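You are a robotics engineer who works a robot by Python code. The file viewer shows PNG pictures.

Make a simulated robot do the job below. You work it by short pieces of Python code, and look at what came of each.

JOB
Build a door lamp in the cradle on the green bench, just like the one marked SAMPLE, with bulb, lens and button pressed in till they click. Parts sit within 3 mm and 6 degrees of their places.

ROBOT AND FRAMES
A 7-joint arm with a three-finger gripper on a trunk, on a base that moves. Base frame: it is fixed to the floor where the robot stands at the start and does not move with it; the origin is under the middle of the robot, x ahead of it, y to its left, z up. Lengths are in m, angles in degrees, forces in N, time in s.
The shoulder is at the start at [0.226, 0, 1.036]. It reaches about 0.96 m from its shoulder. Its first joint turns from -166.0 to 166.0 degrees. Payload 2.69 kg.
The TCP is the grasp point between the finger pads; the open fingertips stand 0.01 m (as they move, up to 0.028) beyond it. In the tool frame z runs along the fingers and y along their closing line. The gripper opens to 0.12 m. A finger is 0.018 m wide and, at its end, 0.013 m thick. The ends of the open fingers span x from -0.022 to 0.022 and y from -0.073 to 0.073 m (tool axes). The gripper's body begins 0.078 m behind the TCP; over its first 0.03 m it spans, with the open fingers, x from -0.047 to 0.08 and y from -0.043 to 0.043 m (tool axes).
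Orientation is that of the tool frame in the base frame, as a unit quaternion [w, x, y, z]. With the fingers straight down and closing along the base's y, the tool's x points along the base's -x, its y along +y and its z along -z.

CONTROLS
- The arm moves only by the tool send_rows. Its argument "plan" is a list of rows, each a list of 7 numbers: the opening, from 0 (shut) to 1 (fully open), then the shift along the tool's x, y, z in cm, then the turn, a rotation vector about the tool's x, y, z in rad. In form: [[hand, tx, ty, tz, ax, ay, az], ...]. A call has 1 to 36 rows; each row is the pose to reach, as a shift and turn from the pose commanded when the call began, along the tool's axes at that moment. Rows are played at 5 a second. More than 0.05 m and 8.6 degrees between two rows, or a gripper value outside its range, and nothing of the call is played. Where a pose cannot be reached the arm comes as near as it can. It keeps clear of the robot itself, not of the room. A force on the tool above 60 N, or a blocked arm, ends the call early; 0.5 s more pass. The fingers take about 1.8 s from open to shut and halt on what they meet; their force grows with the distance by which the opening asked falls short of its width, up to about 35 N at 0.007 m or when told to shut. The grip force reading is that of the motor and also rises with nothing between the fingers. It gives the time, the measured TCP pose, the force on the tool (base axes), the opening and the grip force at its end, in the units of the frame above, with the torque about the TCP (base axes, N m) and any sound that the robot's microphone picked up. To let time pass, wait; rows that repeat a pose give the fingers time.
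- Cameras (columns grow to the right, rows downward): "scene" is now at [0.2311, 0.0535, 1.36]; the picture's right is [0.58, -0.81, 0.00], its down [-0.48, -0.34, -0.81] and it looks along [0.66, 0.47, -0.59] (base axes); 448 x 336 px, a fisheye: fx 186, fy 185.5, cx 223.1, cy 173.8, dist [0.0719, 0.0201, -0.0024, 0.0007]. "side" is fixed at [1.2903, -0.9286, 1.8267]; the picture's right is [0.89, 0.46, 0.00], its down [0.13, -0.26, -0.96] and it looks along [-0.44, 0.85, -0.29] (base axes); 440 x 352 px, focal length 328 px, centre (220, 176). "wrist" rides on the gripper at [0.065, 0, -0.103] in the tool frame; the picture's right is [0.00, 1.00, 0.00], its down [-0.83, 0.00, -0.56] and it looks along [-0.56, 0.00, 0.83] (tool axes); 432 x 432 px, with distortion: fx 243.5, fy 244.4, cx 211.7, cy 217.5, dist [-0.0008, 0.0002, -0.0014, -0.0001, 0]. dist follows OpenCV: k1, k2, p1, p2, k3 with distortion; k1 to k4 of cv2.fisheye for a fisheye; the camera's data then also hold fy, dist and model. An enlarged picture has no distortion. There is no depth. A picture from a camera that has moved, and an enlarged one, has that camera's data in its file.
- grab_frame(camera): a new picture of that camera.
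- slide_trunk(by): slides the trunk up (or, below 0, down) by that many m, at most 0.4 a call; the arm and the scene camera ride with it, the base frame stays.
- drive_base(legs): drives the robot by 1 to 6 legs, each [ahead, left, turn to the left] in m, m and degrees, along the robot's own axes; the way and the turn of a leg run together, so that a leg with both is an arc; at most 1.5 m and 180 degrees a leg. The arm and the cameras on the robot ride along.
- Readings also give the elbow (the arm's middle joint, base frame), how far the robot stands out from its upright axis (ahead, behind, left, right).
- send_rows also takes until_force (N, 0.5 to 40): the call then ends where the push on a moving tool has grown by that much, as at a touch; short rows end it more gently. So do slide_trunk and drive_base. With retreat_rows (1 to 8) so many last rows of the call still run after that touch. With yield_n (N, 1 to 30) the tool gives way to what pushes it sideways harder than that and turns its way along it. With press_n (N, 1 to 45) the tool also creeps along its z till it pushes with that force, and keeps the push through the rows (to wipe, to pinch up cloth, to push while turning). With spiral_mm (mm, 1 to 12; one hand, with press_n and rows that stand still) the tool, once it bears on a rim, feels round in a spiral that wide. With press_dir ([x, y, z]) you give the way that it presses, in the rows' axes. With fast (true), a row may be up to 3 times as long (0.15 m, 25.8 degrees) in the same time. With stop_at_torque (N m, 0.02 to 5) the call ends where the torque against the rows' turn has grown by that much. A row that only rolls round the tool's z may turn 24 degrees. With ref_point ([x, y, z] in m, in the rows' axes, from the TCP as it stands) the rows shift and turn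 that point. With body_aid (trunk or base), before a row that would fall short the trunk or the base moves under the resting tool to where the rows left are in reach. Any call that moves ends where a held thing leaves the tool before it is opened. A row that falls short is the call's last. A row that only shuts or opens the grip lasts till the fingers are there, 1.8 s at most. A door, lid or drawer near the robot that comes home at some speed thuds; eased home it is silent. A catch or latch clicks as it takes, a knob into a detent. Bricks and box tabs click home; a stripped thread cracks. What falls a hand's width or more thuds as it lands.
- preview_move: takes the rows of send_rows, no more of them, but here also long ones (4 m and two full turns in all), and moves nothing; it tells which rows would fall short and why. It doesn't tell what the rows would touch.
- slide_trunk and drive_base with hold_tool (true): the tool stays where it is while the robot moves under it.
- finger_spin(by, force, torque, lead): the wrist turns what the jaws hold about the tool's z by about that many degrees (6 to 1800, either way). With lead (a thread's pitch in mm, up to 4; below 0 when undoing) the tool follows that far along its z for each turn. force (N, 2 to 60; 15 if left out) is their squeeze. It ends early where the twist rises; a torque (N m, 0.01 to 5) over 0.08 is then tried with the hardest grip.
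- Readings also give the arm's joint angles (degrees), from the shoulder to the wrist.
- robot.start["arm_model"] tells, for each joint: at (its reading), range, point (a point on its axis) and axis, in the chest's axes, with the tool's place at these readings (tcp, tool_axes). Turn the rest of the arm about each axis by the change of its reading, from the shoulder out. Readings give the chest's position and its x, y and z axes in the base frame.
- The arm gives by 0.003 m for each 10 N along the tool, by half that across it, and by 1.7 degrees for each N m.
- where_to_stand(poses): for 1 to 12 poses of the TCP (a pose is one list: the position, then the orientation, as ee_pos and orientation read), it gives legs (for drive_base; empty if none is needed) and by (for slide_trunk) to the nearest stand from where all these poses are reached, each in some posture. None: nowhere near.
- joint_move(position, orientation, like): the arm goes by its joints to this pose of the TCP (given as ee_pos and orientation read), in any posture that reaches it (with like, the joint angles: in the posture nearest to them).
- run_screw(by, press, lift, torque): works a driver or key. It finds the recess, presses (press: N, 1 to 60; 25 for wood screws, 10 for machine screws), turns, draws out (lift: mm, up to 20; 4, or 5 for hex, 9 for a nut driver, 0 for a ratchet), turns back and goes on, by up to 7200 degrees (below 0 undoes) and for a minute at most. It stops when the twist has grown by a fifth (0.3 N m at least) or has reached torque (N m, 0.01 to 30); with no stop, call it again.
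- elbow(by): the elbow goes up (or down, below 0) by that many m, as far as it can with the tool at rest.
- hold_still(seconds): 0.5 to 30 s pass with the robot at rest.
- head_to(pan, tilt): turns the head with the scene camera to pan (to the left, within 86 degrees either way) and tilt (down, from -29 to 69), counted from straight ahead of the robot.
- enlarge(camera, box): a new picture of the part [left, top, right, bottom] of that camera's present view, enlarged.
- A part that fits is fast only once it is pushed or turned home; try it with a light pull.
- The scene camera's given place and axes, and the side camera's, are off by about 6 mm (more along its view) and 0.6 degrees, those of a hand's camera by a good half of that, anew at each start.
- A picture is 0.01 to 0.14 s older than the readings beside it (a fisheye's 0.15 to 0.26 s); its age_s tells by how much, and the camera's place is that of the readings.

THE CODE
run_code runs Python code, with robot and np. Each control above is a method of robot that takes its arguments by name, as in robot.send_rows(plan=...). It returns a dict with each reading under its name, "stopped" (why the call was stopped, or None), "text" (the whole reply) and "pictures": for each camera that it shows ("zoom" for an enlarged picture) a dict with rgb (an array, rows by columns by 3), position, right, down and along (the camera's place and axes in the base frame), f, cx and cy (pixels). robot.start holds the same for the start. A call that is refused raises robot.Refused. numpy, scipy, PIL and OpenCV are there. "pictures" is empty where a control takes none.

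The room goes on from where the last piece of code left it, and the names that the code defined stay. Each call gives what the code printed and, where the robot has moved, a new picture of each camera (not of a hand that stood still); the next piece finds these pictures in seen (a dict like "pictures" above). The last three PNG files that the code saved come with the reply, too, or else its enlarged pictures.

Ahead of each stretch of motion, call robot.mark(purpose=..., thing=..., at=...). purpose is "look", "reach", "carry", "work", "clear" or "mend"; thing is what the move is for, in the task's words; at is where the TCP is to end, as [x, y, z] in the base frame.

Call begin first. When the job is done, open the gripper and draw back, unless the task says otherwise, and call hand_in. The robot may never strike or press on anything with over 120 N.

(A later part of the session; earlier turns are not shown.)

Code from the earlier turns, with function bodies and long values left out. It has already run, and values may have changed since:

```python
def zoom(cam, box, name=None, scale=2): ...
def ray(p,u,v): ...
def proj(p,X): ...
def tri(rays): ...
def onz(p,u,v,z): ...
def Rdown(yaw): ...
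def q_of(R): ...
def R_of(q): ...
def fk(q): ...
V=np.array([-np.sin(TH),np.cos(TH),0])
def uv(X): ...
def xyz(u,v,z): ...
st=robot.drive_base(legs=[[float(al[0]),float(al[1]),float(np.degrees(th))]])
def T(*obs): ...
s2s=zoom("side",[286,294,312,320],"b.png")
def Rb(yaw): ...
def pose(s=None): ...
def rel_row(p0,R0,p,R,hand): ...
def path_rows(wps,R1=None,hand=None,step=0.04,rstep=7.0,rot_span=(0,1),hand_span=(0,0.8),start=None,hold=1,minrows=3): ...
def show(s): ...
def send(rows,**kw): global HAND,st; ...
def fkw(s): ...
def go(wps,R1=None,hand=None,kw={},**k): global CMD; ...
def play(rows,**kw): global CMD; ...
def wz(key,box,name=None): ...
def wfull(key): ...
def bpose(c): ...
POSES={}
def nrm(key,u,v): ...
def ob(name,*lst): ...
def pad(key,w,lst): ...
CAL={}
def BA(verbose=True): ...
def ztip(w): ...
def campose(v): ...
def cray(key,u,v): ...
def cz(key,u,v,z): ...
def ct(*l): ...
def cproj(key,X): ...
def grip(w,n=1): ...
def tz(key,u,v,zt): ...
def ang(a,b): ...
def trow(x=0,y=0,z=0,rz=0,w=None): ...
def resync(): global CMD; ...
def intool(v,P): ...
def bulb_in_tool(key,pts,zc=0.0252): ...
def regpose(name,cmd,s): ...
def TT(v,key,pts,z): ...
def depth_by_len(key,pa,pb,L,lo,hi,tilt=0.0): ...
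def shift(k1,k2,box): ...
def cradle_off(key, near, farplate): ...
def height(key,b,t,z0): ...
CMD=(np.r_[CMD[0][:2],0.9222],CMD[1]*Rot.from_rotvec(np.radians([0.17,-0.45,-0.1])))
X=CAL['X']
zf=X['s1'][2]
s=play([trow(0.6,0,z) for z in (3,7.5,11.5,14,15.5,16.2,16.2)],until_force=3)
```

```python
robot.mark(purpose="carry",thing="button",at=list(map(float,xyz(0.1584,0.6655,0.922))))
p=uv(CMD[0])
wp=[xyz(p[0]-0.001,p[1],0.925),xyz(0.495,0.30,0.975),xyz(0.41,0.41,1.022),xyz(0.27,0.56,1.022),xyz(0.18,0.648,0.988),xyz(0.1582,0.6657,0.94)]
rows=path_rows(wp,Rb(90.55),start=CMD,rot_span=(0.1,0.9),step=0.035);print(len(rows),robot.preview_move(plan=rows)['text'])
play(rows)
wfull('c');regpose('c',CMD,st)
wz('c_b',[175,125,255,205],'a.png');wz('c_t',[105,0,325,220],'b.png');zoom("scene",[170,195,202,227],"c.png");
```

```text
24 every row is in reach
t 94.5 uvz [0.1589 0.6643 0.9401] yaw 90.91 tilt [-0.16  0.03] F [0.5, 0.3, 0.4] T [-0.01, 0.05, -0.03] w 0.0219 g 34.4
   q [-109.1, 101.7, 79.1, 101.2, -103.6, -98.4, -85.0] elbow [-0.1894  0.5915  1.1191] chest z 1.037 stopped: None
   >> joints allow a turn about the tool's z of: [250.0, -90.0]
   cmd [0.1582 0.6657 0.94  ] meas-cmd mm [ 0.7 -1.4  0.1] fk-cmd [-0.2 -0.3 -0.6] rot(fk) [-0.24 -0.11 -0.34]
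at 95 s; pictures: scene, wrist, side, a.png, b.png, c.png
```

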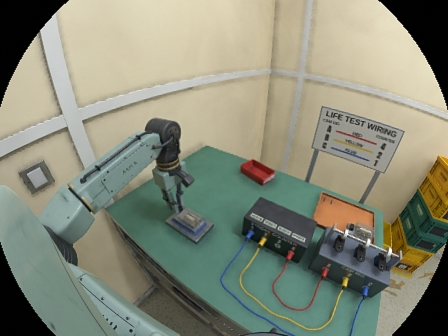

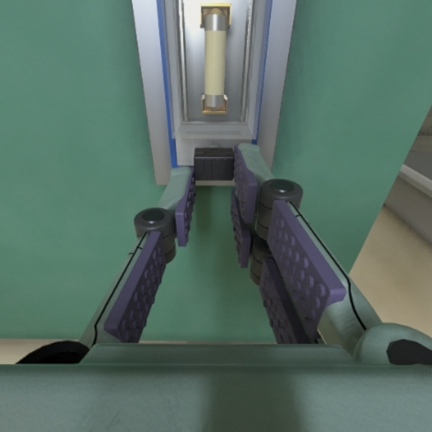

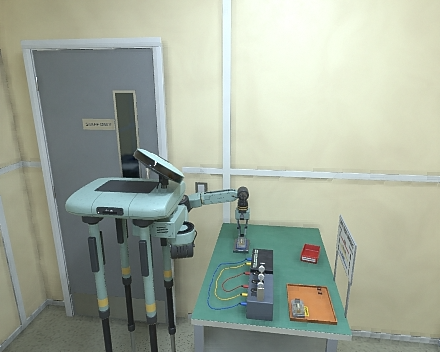

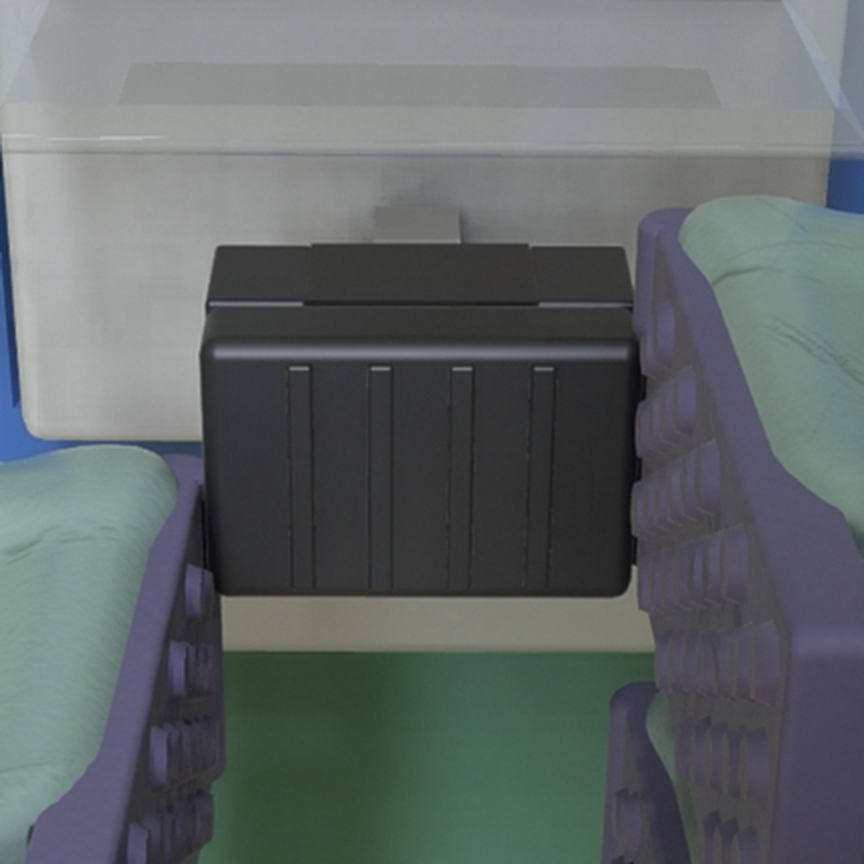

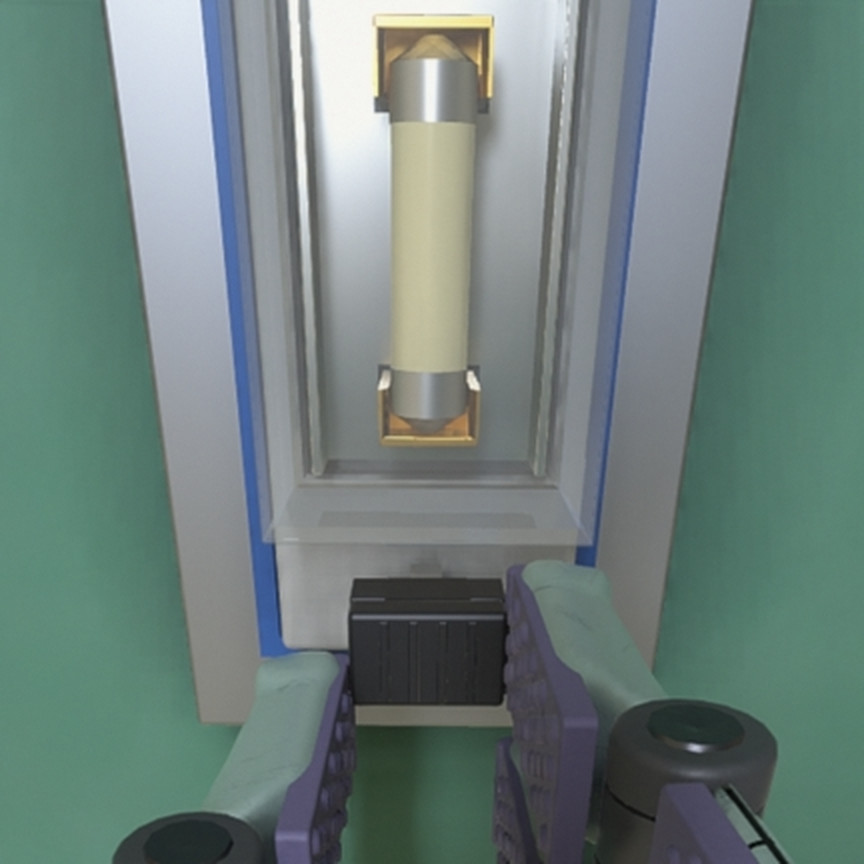

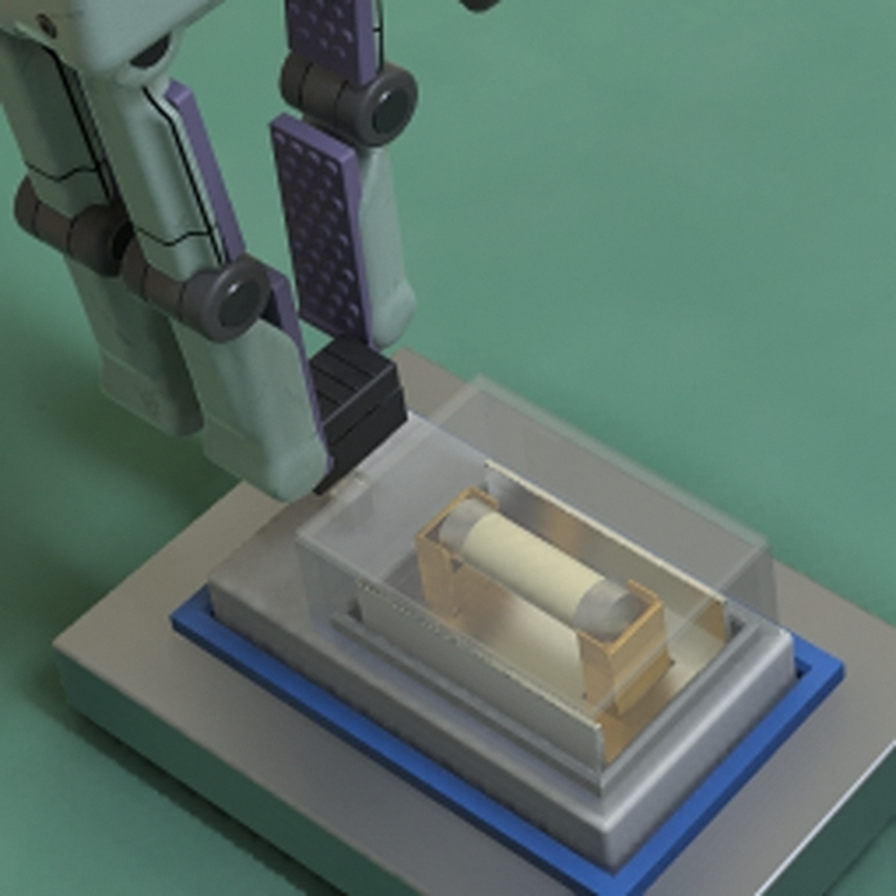

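```python
cc=depth_by_len('c_t',[(373,15),(495,16)],[(381,445),(477,446)],45.7,0.035,0.05);print('clips',cc)
a=np.array([tz('c_t',*p,cc[2]/1000) for p in [(373,15),(495,16)]])*1000;b=np.array([tz('c_t',*p,cc[2]/1000) for p in [(381,445),(477,446)]])*1000;print(a,b,ang(b.mean(0),a.mean(0)))
for dz in (16.3,17): print('peg base',np.array([tz('c_b',*p,(cc[2]+dz)/1000) for p in [(374,208),(459,208)]])*1000)
print('lens edge',tz('c_b',700,156,(cc[2]-9)/1000)*1000)
for z in (0.0394,0.040): print('button foot',np.array([tz('c_b',*p,z) for p in [(215,245),(625,246),(312,243),(529,243)]])*1000)
c=np.array([tz('c_b',*p,0.0254) for p in [(200,340),(640,342),(631,598),(214,596)]])*1000;print(c,c.mean(0))
print('vertical',POSES['c'][1].inv().apply([0,0,-1]))
```

```text
clips [57.1516  0.0846 43.3   ]
[[80.0219 -6.7761 43.3   ]
 [79.9886  7.0545 43.3   ]] [[34.334  -6.6929 43.3   ]
 [34.262   6.7527 43.3   ]] 0.13699455787105191
peg base [[12.5047 -2.7014 59.6   ]
 [12.5286  2.4564 59.6   ]]
peg base [[12.2873 -2.7078 60.3   ]
 [12.3113  2.4727 60.3   ]]
lens edge [23.0701 13.9829 34.3   ]
button foot [[ 16.7568 -11.0093  39.4   ]
 [ 16.8047  10.8858  39.4   ]
 [ 16.8888  -5.8273  39.4   ]
 [ 16.9427   5.7546  39.4   ]]
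button foot [[ 16.5617 -11.0515  40.    ]
 [ 16.6098  10.9382  40.    ]
 [ 16.6943  -5.8471  40.    ]
 [ 16.7484   5.7848  40.    ]]
[[ 16.5958 -10.9227  25.4   ]
 [ 16.5965  10.6485  25.4   ]
 [  2.8687  10.9464  25.4   ]
 [  2.8755 -10.7122  25.4   ]] [ 9.7341 -0.01   25.4   ]
vertical [ 0.0013 -0.0035  1.    ]
at 95 s; pictures: none, as the robot has not moved
```

```python
s=play([trow(0.1,-0.05,z) for z in (2,5.5,8.5,10.5,11.5,11.5)],until_force=3)
if s['stopped']: resync()
wfull('d');regpose('d',CMD,st)
wz('d_b',[175,125,255,205],'a.png');wz('d_t',[105,0,325,220],'b.png');
```

```text
t 95.9 uvz [0.1601 0.6655 0.9297] yaw 90.91 tilt [-0.16  0.03] F [-0.1, -0.2, -0.3] T [0.02, 0.0, -0.02] w 0.0219 g 33.8
   q [-109.1, 100.7, 79.9, 101.7, -102.6, -97.7, -85.2] elbow [-0.1903  0.5986  1.112 ] chest z 1.037 stopped: None
   >> joints allow a turn about the tool's z of: [250.0, -90.0]
   cmd [0.1583 0.6656 0.9285] meas-cmd mm [ 1.8 -0.1  1.2] fk-cmd [ 0.5 -0.  -0.3] rot(fk) [-0.17 -0.02 -0.35]
at 96 s; pictures: scene, wrist, side, a.png, b.png
```

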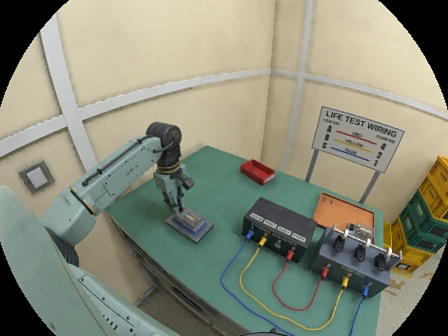

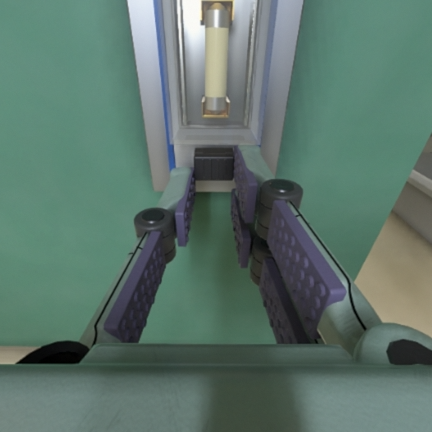

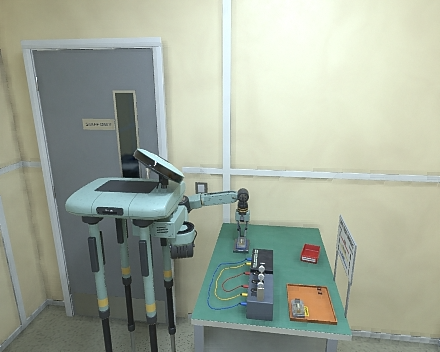

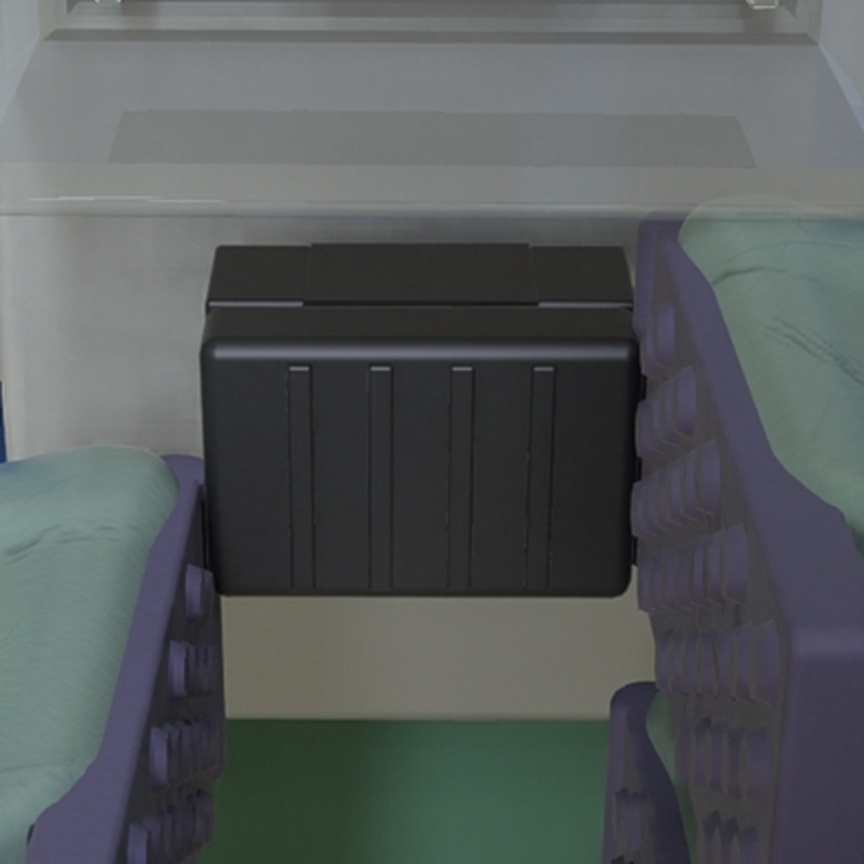

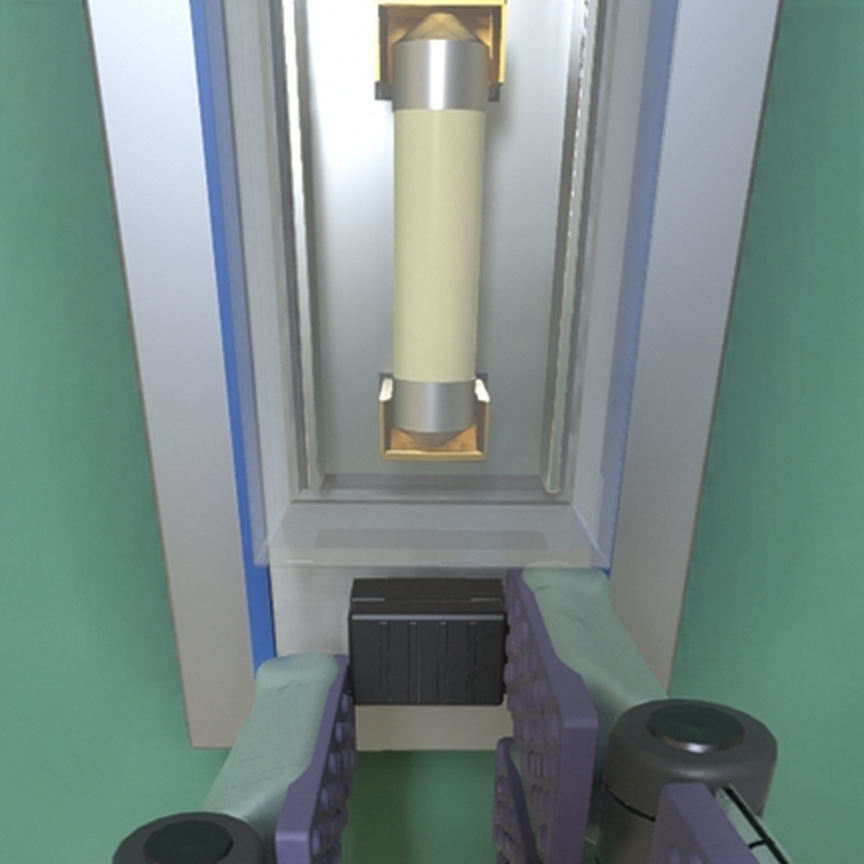

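```python
c2=depth_by_len('d_t',[(375,3),(507,5)],[(383,459),(487,461)],45.7,0.025,0.04);print(c2,c2-cc)
dx=10.0+(c2-cc)[0]-9.82;dy=-0.1+(c2-cc)[1]+0.04;print(dx,dy)
if abs(dx)<1.2 and abs(dy)<1.2:
    s=play([trow(dx,dy,z) for z in (0.3,1,2,3.2,4.5,5.8,7,8,9,10,10)],until_force=4)
    if s['stopped']: resync()
    wfull('e');regpose('e',CMD,st)
    wz('e_b',[175,125,255,205],'a.png');wz('e_t',[105,0,325,220],'b.png');zoom("scene",[170,195,202,227],"c.png")
```

```text
[57.0003  0.779  34.75  ] [-0.1513  0.6944 -8.55  ]
0.028675839943417714 0.6344351024618424
t 98.5 uvz [0.1597 0.6647 0.9247] yaw 90.91 tilt [-0.16  0.03] F [-0.4, -1.2, 0.0] T [-0.03, 0.03, 0.03] w 0.0219 g 33.9
   q [-109.3, 100.1, 80.2, 102.2, -102.0, -97.5, -85.3] elbow [-0.1918  0.5967  1.1089] chest z 1.037 stopped: stopped in row 10: the force on the tool changed by as much as was asked; the commanded pose now lies on the row's line, as far along as the tool got
   >> joints allow a turn about the tool's z of: [250.0, -90.0]
   >> stopped in row 10: the force on the tool changed by as much as was asked; the commanded pose now lies on the row's line, as far along as the tool got
   cmd [0.1576 0.6656 0.9185] meas-cmd mm [ 2.1 -0.9  6.2] fk-cmd [-0.  -0.4  3.9] rot(fk) [-0.22 -0.02 -0.3 ]
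resync [0.1576 0.6656 0.9235]
at 98 s; pictures: scene, wrist, side, a.png, b.png, c.png
```

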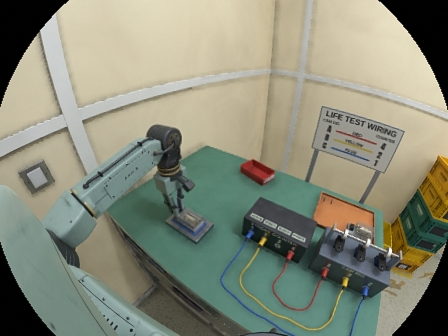

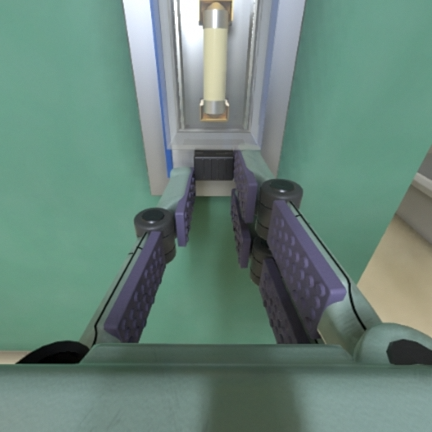

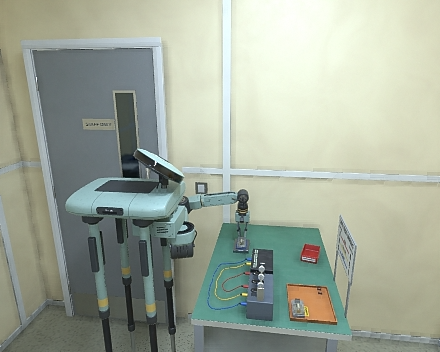

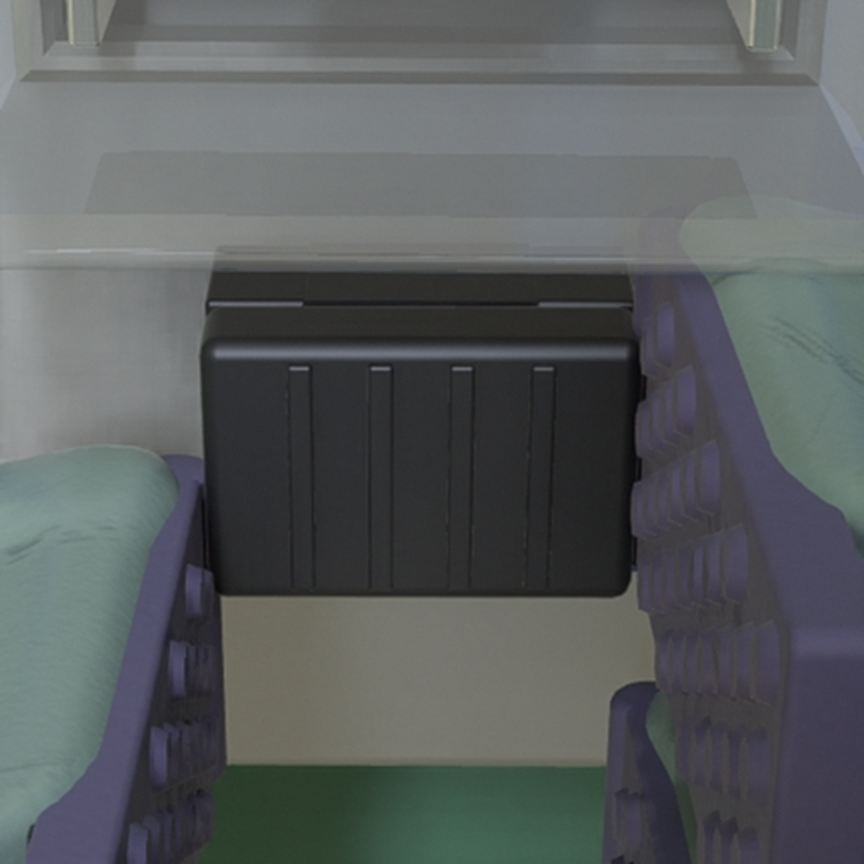

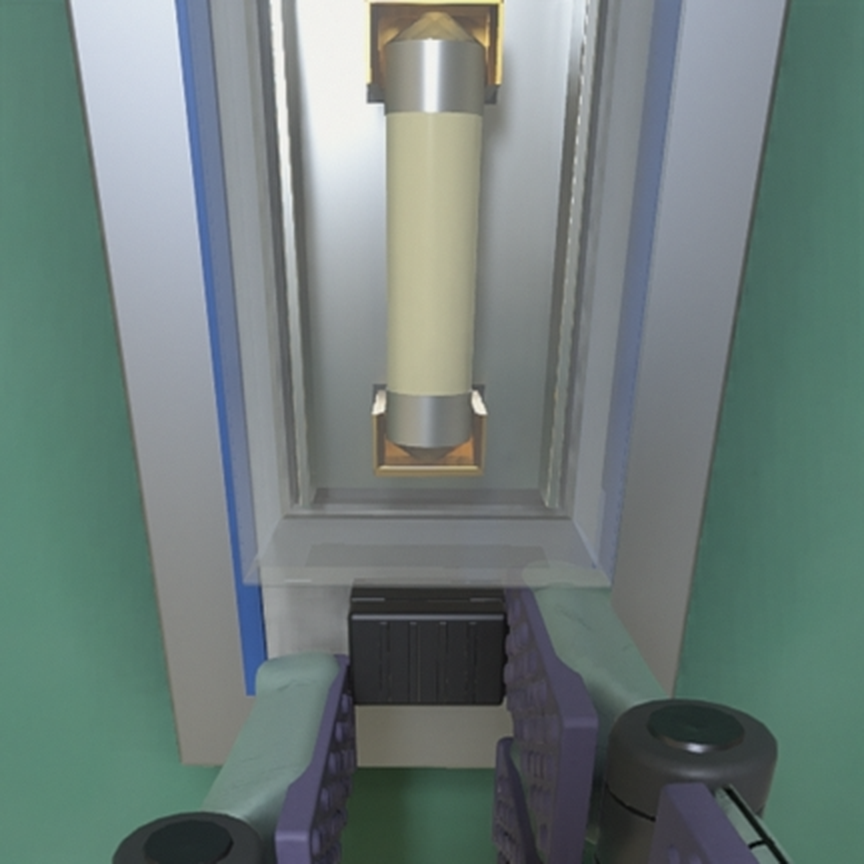

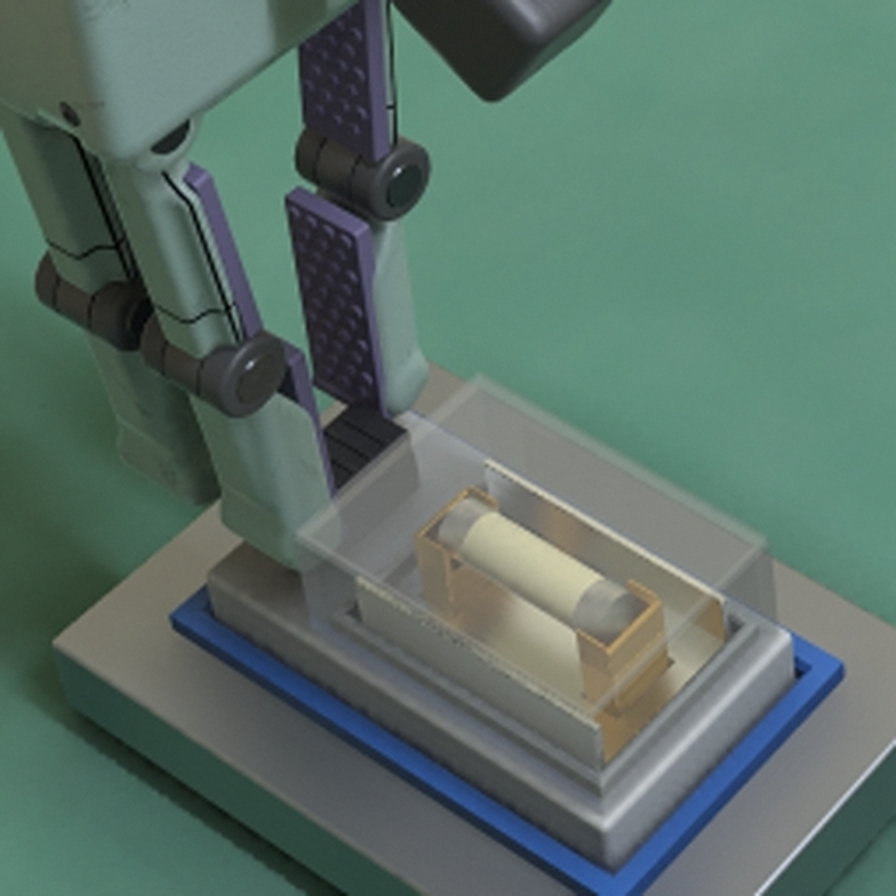

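```python
c3=depth_by_len('e_t',[(365,1),(503,2)],[(374,475),(483,476)],45.7,0.02,0.04);print(c3,'button top under lens top',25.0-(c3[2]-9.15),'stem in by',39.5-(c3[2]+9))
CMD=(np.r_[CMD[0][:2],0.9225],CMD[1])
if 39.5-(c3[2]+9)>1.2:
    robot.mark(purpose="work",thing="button",at=list(map(float,xyz(0.158,0.6655,0.921))))
    s=play([trow(0,0,z) for z in (1.3,2.6,3.8,5,6,7,8,9,10,10)],until_force=15)
    if s['stopped']: resync()
    wfull('f');regpose('f',CMD,st)
    wz('f_b',[175,125,255,205],'a.png');wz('f_t',[105,0,325,220],'b.png');zoom("scene",[170,195,202,227],"c.png")
```

```text
[56.3776 -0.0722 28.7   ] button top under lens top 5.449999999999747 stem in by 1.7999999999997485
t 101.1 uvz [0.1595 0.6642 0.9236] yaw 90.75 tilt [-0.09 -0.07] F [-0.6, -2.7, 2.4] T [-0.04, -0.02, -0.02] w 0.0219 g 33.6
   q [-109.2, 99.6, 80.1, 102.2, -101.8, -97.5, -85.3] elbow [-0.1963  0.5987  1.1042] chest z 1.037 stopped: stopped in row 10: the force on the tool changed by as much as was asked; the commanded pose now lies on the row's line, as far along as the tool got
   >> joints allow a turn about the tool's z of: [250.0, -90.0]
   >> heard: snap
   >> stopped in row 10: the force on the tool changed by as much as was asked; the commanded pose now lies on the row's line, as far along as the tool got
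   cmd [0.1576 0.6656 0.9125] meas-cmd mm [ 1.9 -1.4 11.1] fk-cmd [ 1.2 -1.   7.9] rot(fk) [ 0.01  0.22 -0.2 ]
resync [0.1576 0.6656 0.922 ]
at 101 s; pictures: scene, wrist, side, a.png, b.png, c.png
```

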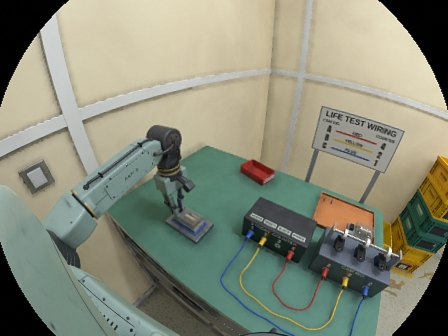

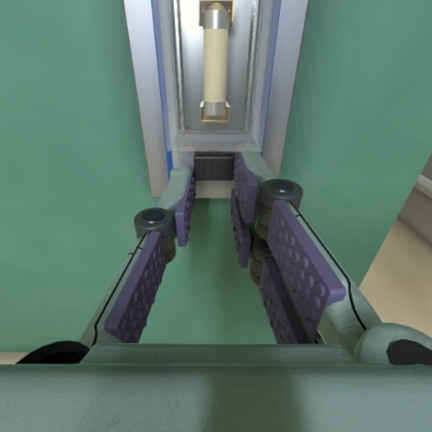

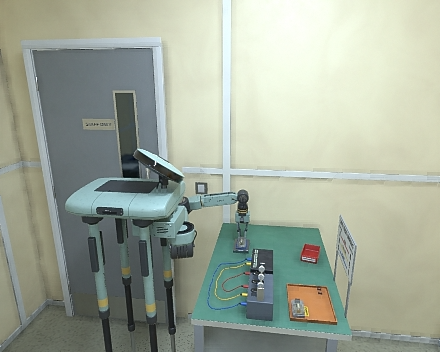

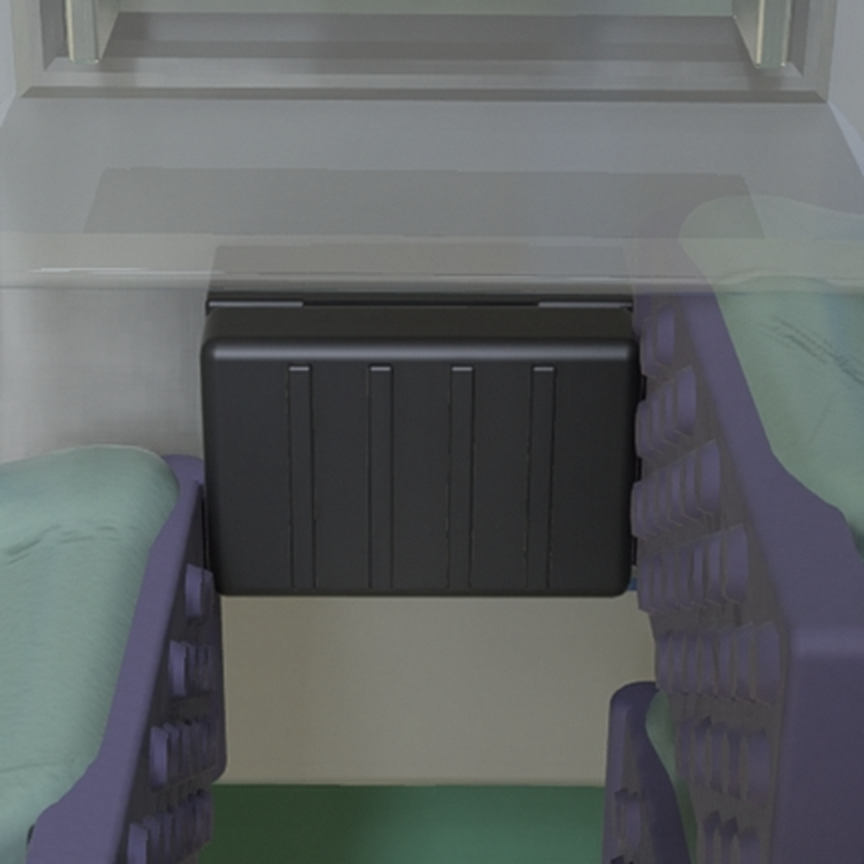

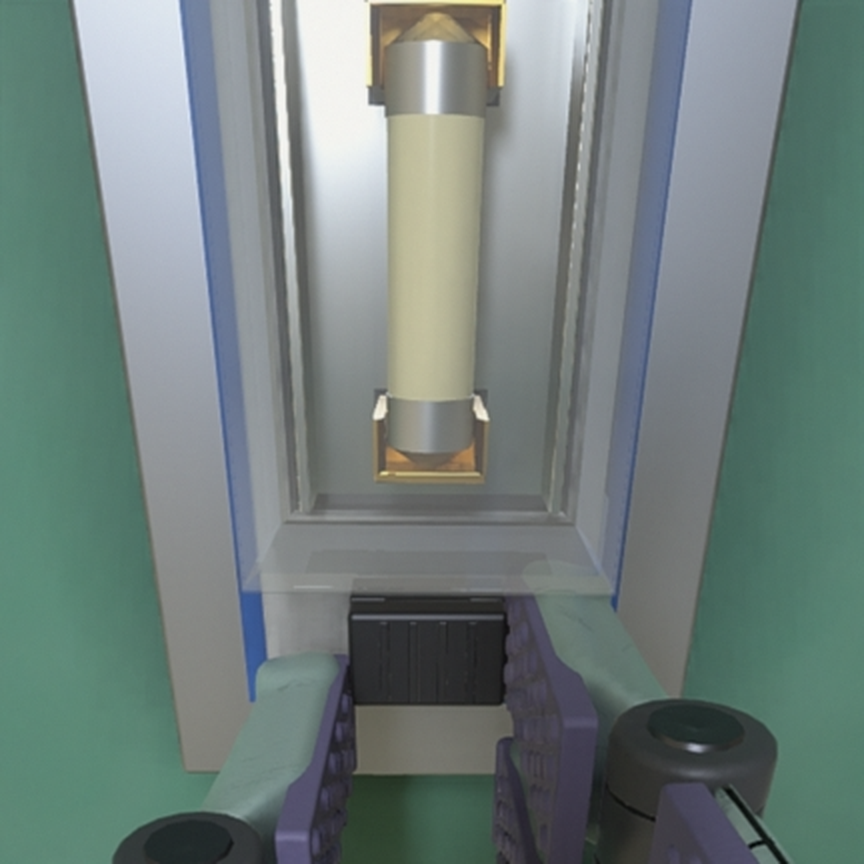

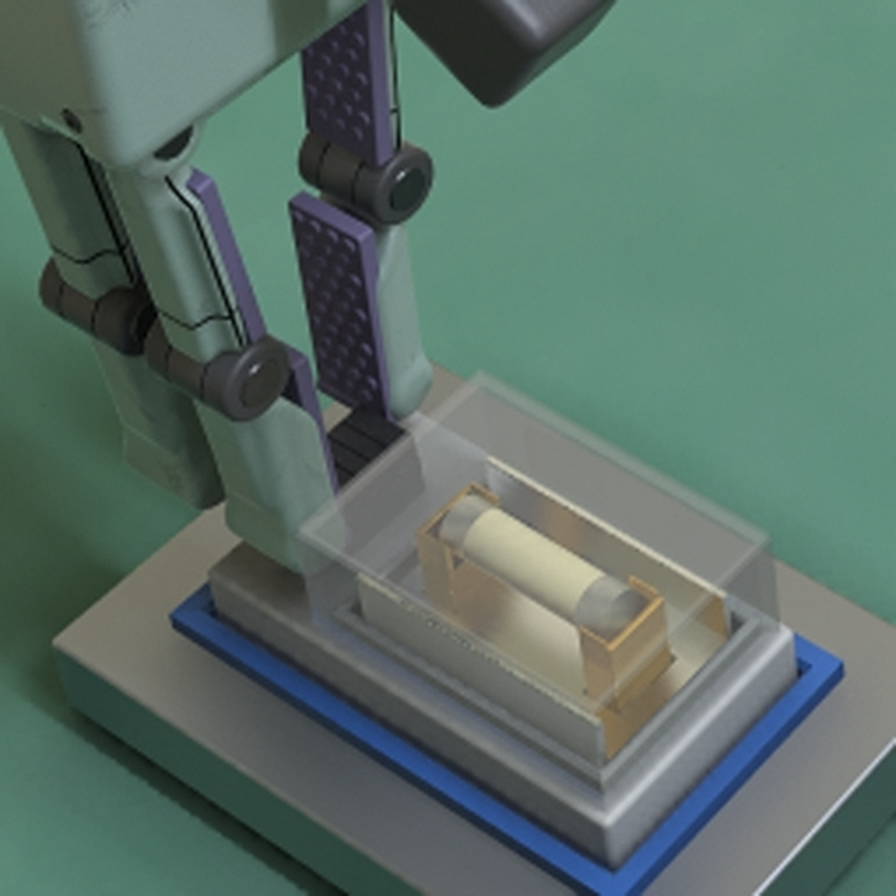

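```python
c4=depth_by_len('f_t',[(366,2),(506,3)],[(375,482),(485,483)],45.7,0.02,0.04);print(c4,'button top under lens top',25.0-(c4[2]-9.15))
CMD=(np.r_[CMD[0][:2],0.920],CMD[1])
s=play([trow(0.3,0,z) for z in (-1,-2,-2.6,-2.6)])
wfull('g');regpose('g',CMD,st)
wz('g_b',[175,125,255,205],'a.png');wz('g_t',[105,0,325,220],'b.png');
```

```text
[56.0127  0.1068 26.55  ] button top under lens top 7.599999999999817
t 101.9 uvz [0.1586 0.6649 0.9253] yaw 90.75 tilt [0. 0.] F [-0.7, 0.4, -1.5] T [0.03, 0.02, 0.0] w 0.0219 g 34.2
   q [-109.2, 99.8, 79.8, 102.2, -101.9, -97.7, -85.4] elbow [-0.1934  0.5964  1.1065] chest z 1.037 stopped: None
   >> joints allow a turn about the tool's z of: [250.0, -90.0]
   cmd [0.1576 0.6653 0.9226] meas-cmd mm [ 1.  -0.3  2.7] fk-cmd [ 1.2 -0.8  0.9] rot(fk) [ 0.04  0.06 -0.24]
at 102 s; pictures: scene, wrist, side, a.png, b.png
```

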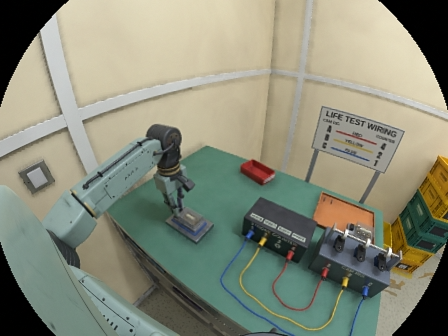

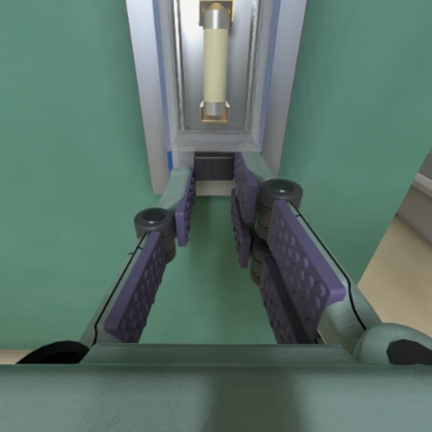

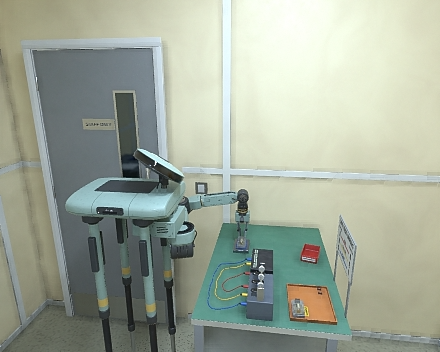

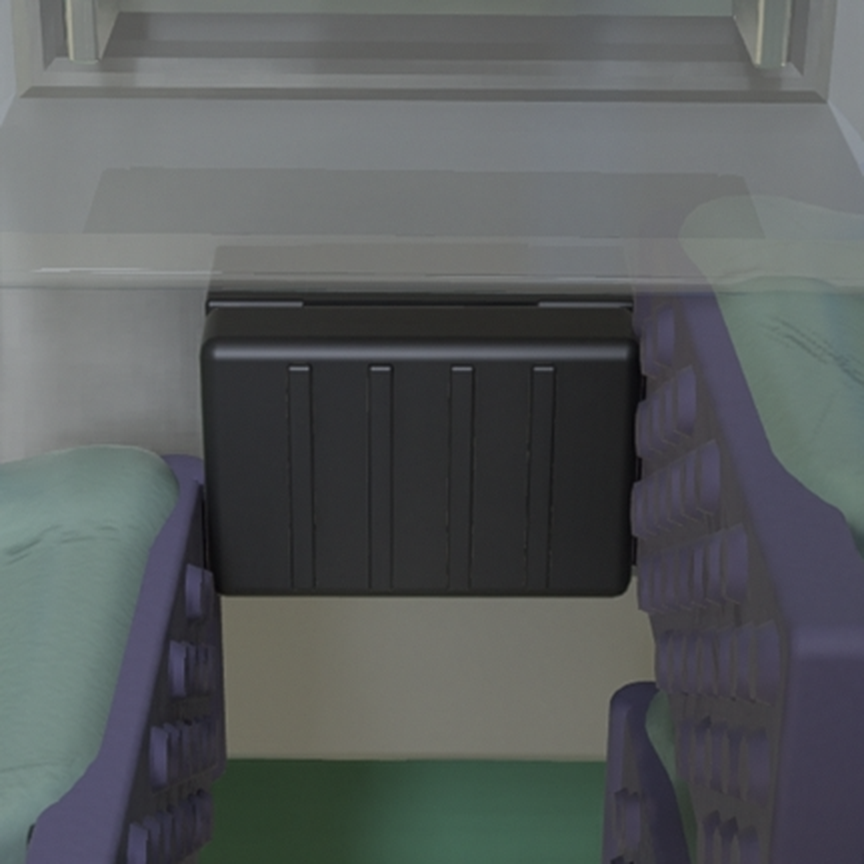

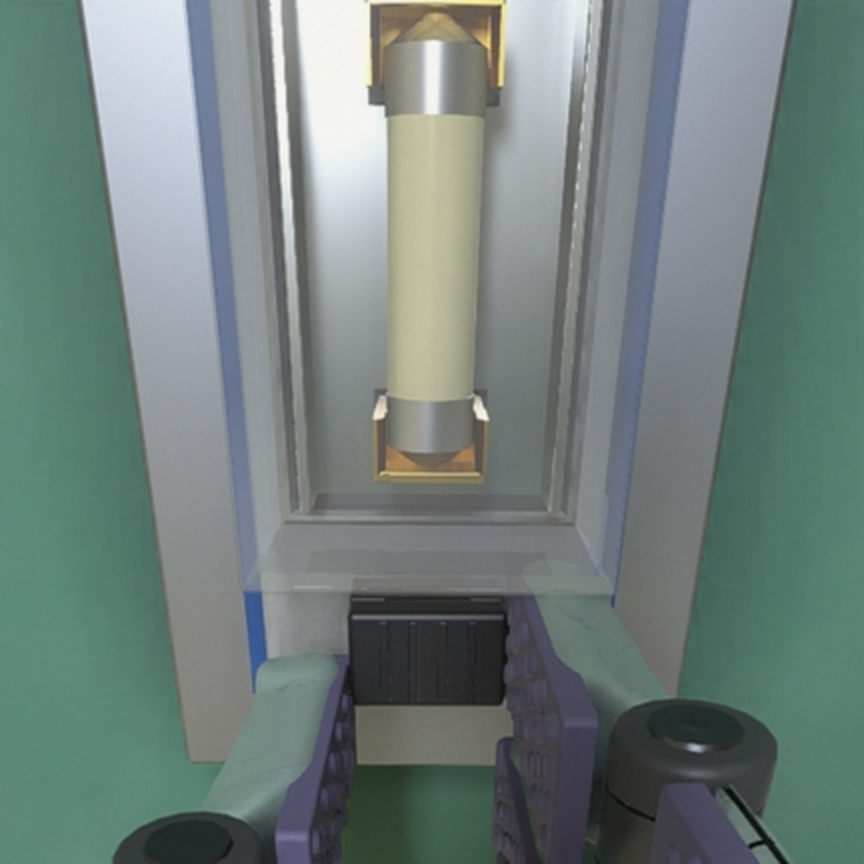

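```python
s=play([trow(0,0,z) for z in (1,2,2.5,2.5)],until_force=4)
robot.mark(purpose="clear",thing="door lamp",at=list(map(float,xyz(0.165,0.675,1.01))))
grip(0.036)
wfull('h');regpose('h',CMD,st);wz('h_t',[105,0,325,220])
p=uv(CMD[0])
go([xyz(p[0],p[1]+0.003,0.95),xyz(0.165,0.675,1.01)],hand=1.0,step=0.018,hand_span=(0.15,1.0),hold=2)
wfull('i');regpose('i',CMD,st)
wz('i_t',[150,0,300,150],'a.png');sc_i=zoom("scene",[172,198,210,236],"c.png");sd_i=zoom("side",[229,233,255,259],"b.png");
```

```text
t 102.9 uvz [0.1595 0.6649 0.9235] yaw 90.75 tilt [-0.03 -0.16] F [0.0, 0.3, -0.2] T [0.03, -0.03, 0.02] w 0.0219 g 33.5
   q [-109.2, 99.6, 80.0, 102.3, -101.7, -97.6, -85.4] elbow [-0.1943  0.5967  1.1054] chest z 1.037 stopped: None
   >> joints allow a turn about the tool's z of: [250.0, -90.0]
   cmd [0.1576 0.6653 0.9201] meas-cmd mm [ 1.9 -0.3  3.4] fk-cmd [ 1.1 -0.9  0.9] rot(fk) [-0.02  0.09 -0.2 ]
t 103.7 uvz [0.1595 0.6649 0.9236] yaw 90.75 tilt [-0.03 -0.16] F [-0.7, -0.4, -0.3] T [-0.01, 0.01, -0.01] w 0.0357 g 0.1
   q [-109.2, 99.6, 80.0, 102.3, -101.7, -97.6, -85.4] elbow [-0.1943  0.5967  1.1054] chest z 1.037 stopped: None
   >> mean force: [-0.17, -0.1, -0.28]
   >> joints allow a turn about the tool's z of: [250.0, -90.0]
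   cmd [0.1576 0.6653 0.9201] meas-cmd mm [ 1.9 -0.3  3.5] fk-cmd [ 1.1 -0.9  0.9] rot(fk) [-0.02  0.09 -0.2 ]
t 106.0 uvz [0.1671 0.6744 1.0143] yaw 90.91 tilt [ 0.23 -0.12] F [-0.1, 0.8, -0.1] T [-0.04, 0.01, 0.01] w 0.1196 g 0.1
   q [-106.0, 106.0, 73.5, 92.9, -107.6, -104.8, -82.3] elbow [-0.1731  0.5884  1.1463] chest z 1.0366 stopped: None
   >> mean force: [0.03, 0.05, 0.34]
   >> joints allow a turn about the tool's z of: [250.0, -50.0]
   cmd [0.165 0.675 1.01 ] meas-cmd mm [ 2.1 -0.6  4.3] fk-cmd [ 1.3 -0.4  2.6] rot(fk) [ 0.21  0.15 -0.24]
at 106 s; pictures: scene, wrist, side, a.png, c.png, b.png
```

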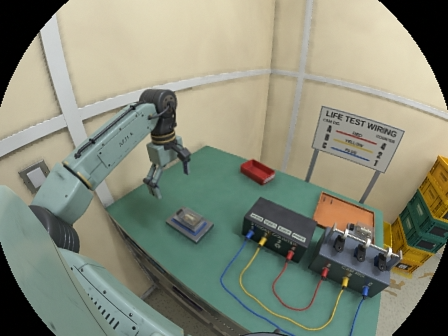

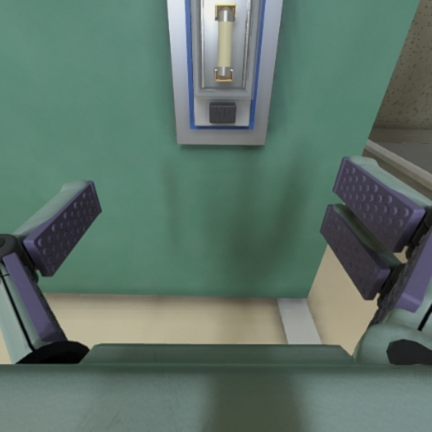

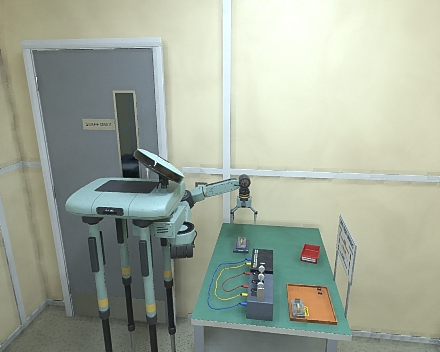

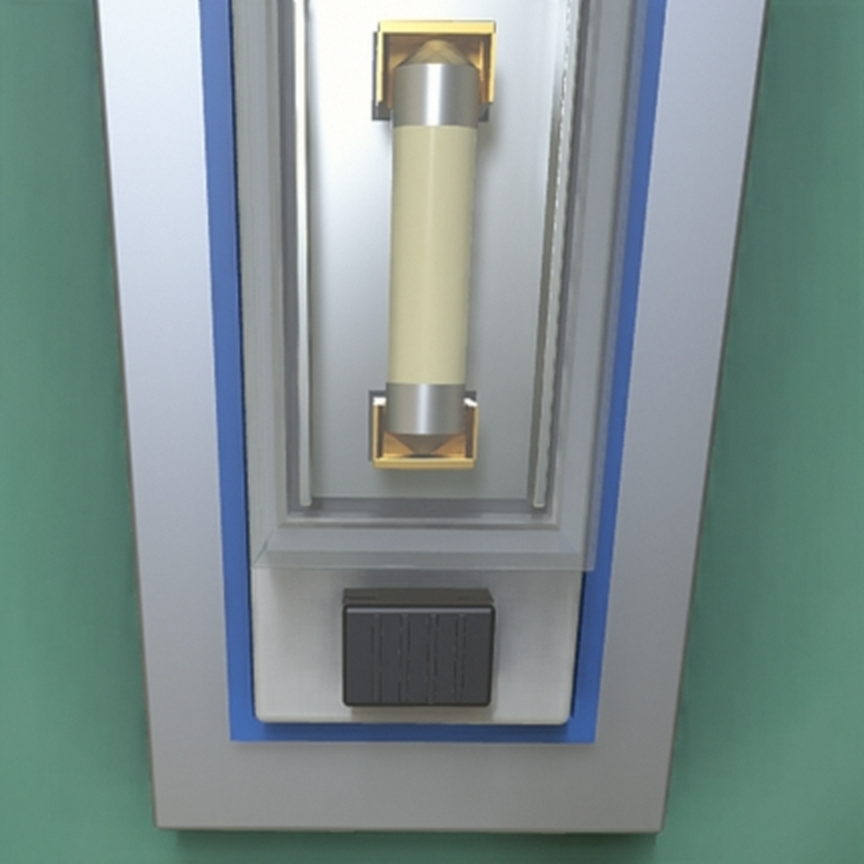

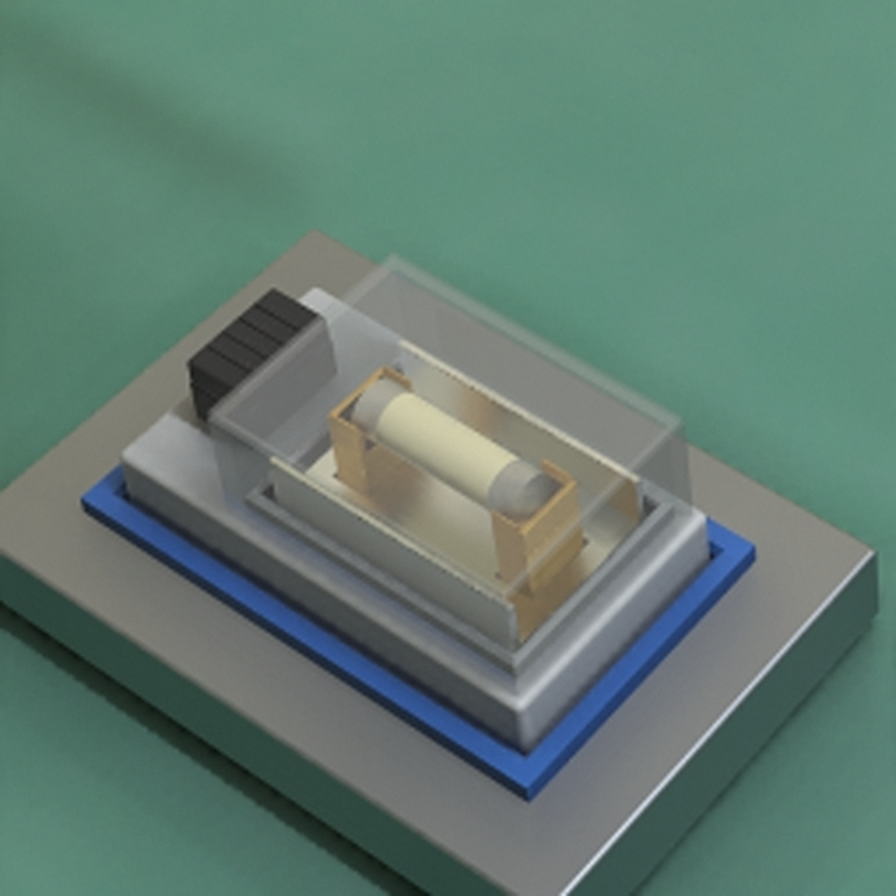

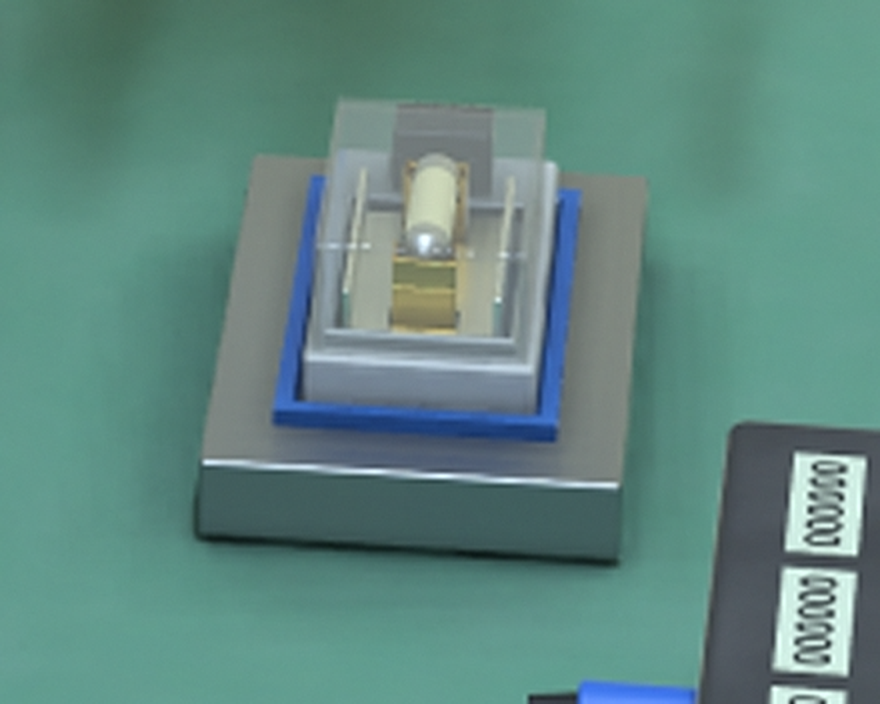

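```python
def drop(p,lens_px,but_px,zl):
    L=uv(onz(p,lens_px[0]/2,lens_px[1]/2,zl));o,d=ray(p,but_px[0]/2,but_px[1]/2)
    k=(L[1]+0.0195-uv(o)[1])/(d@V);B=uv(o+k*d);return ((B-L)*1000).round(1)
print('button edge rel. lens edge: sample',drop(s2s,(405,149),(391,126),0.892),'built',drop(sd_i,(443,103),(446,105),0.906))
cl_=depth_by_len('i_t',[(377,20),(497,22)],[(373,467),(475,469)],45.7,0.09,0.13);print('clips',cl_)
print('button',np.array([tz('i_t',*p,(cl_[2]-1)/1000) for p in [(342,603),(496,605),(492,708),(343,706)]]).mean(0)*1000-cl_)
print('bulb',np.array([tz('i_t',*p,(cl_[2]-3.5)/1000) for p in [(435,126),(427,384)]]).mean(0)*1000-cl_)
print('lens end',np.array([tz('i_t',*p,(cl_[2]-9)/1000) for p in [(252,568),(595,573)]]).mean(0)*1000-cl_)
zoom("side",[280,275,340,329],"a.png");zoom("side",[185,210,365,352],"b.png");
```

```text
button edge rel. lens edge: sample [  0.1  19.5 -10.5] built [ -0.6  19.5 -10.6]
clips [ 66.4375   7.7614 116.    ]
button [-46.4963  -0.1581  -1.    ]
bulb [-0.0462 -0.0498 -3.5   ]
lens end [-34.1195  -0.086   -9.    ]
at 106 s; pictures: a.png, b.png
```

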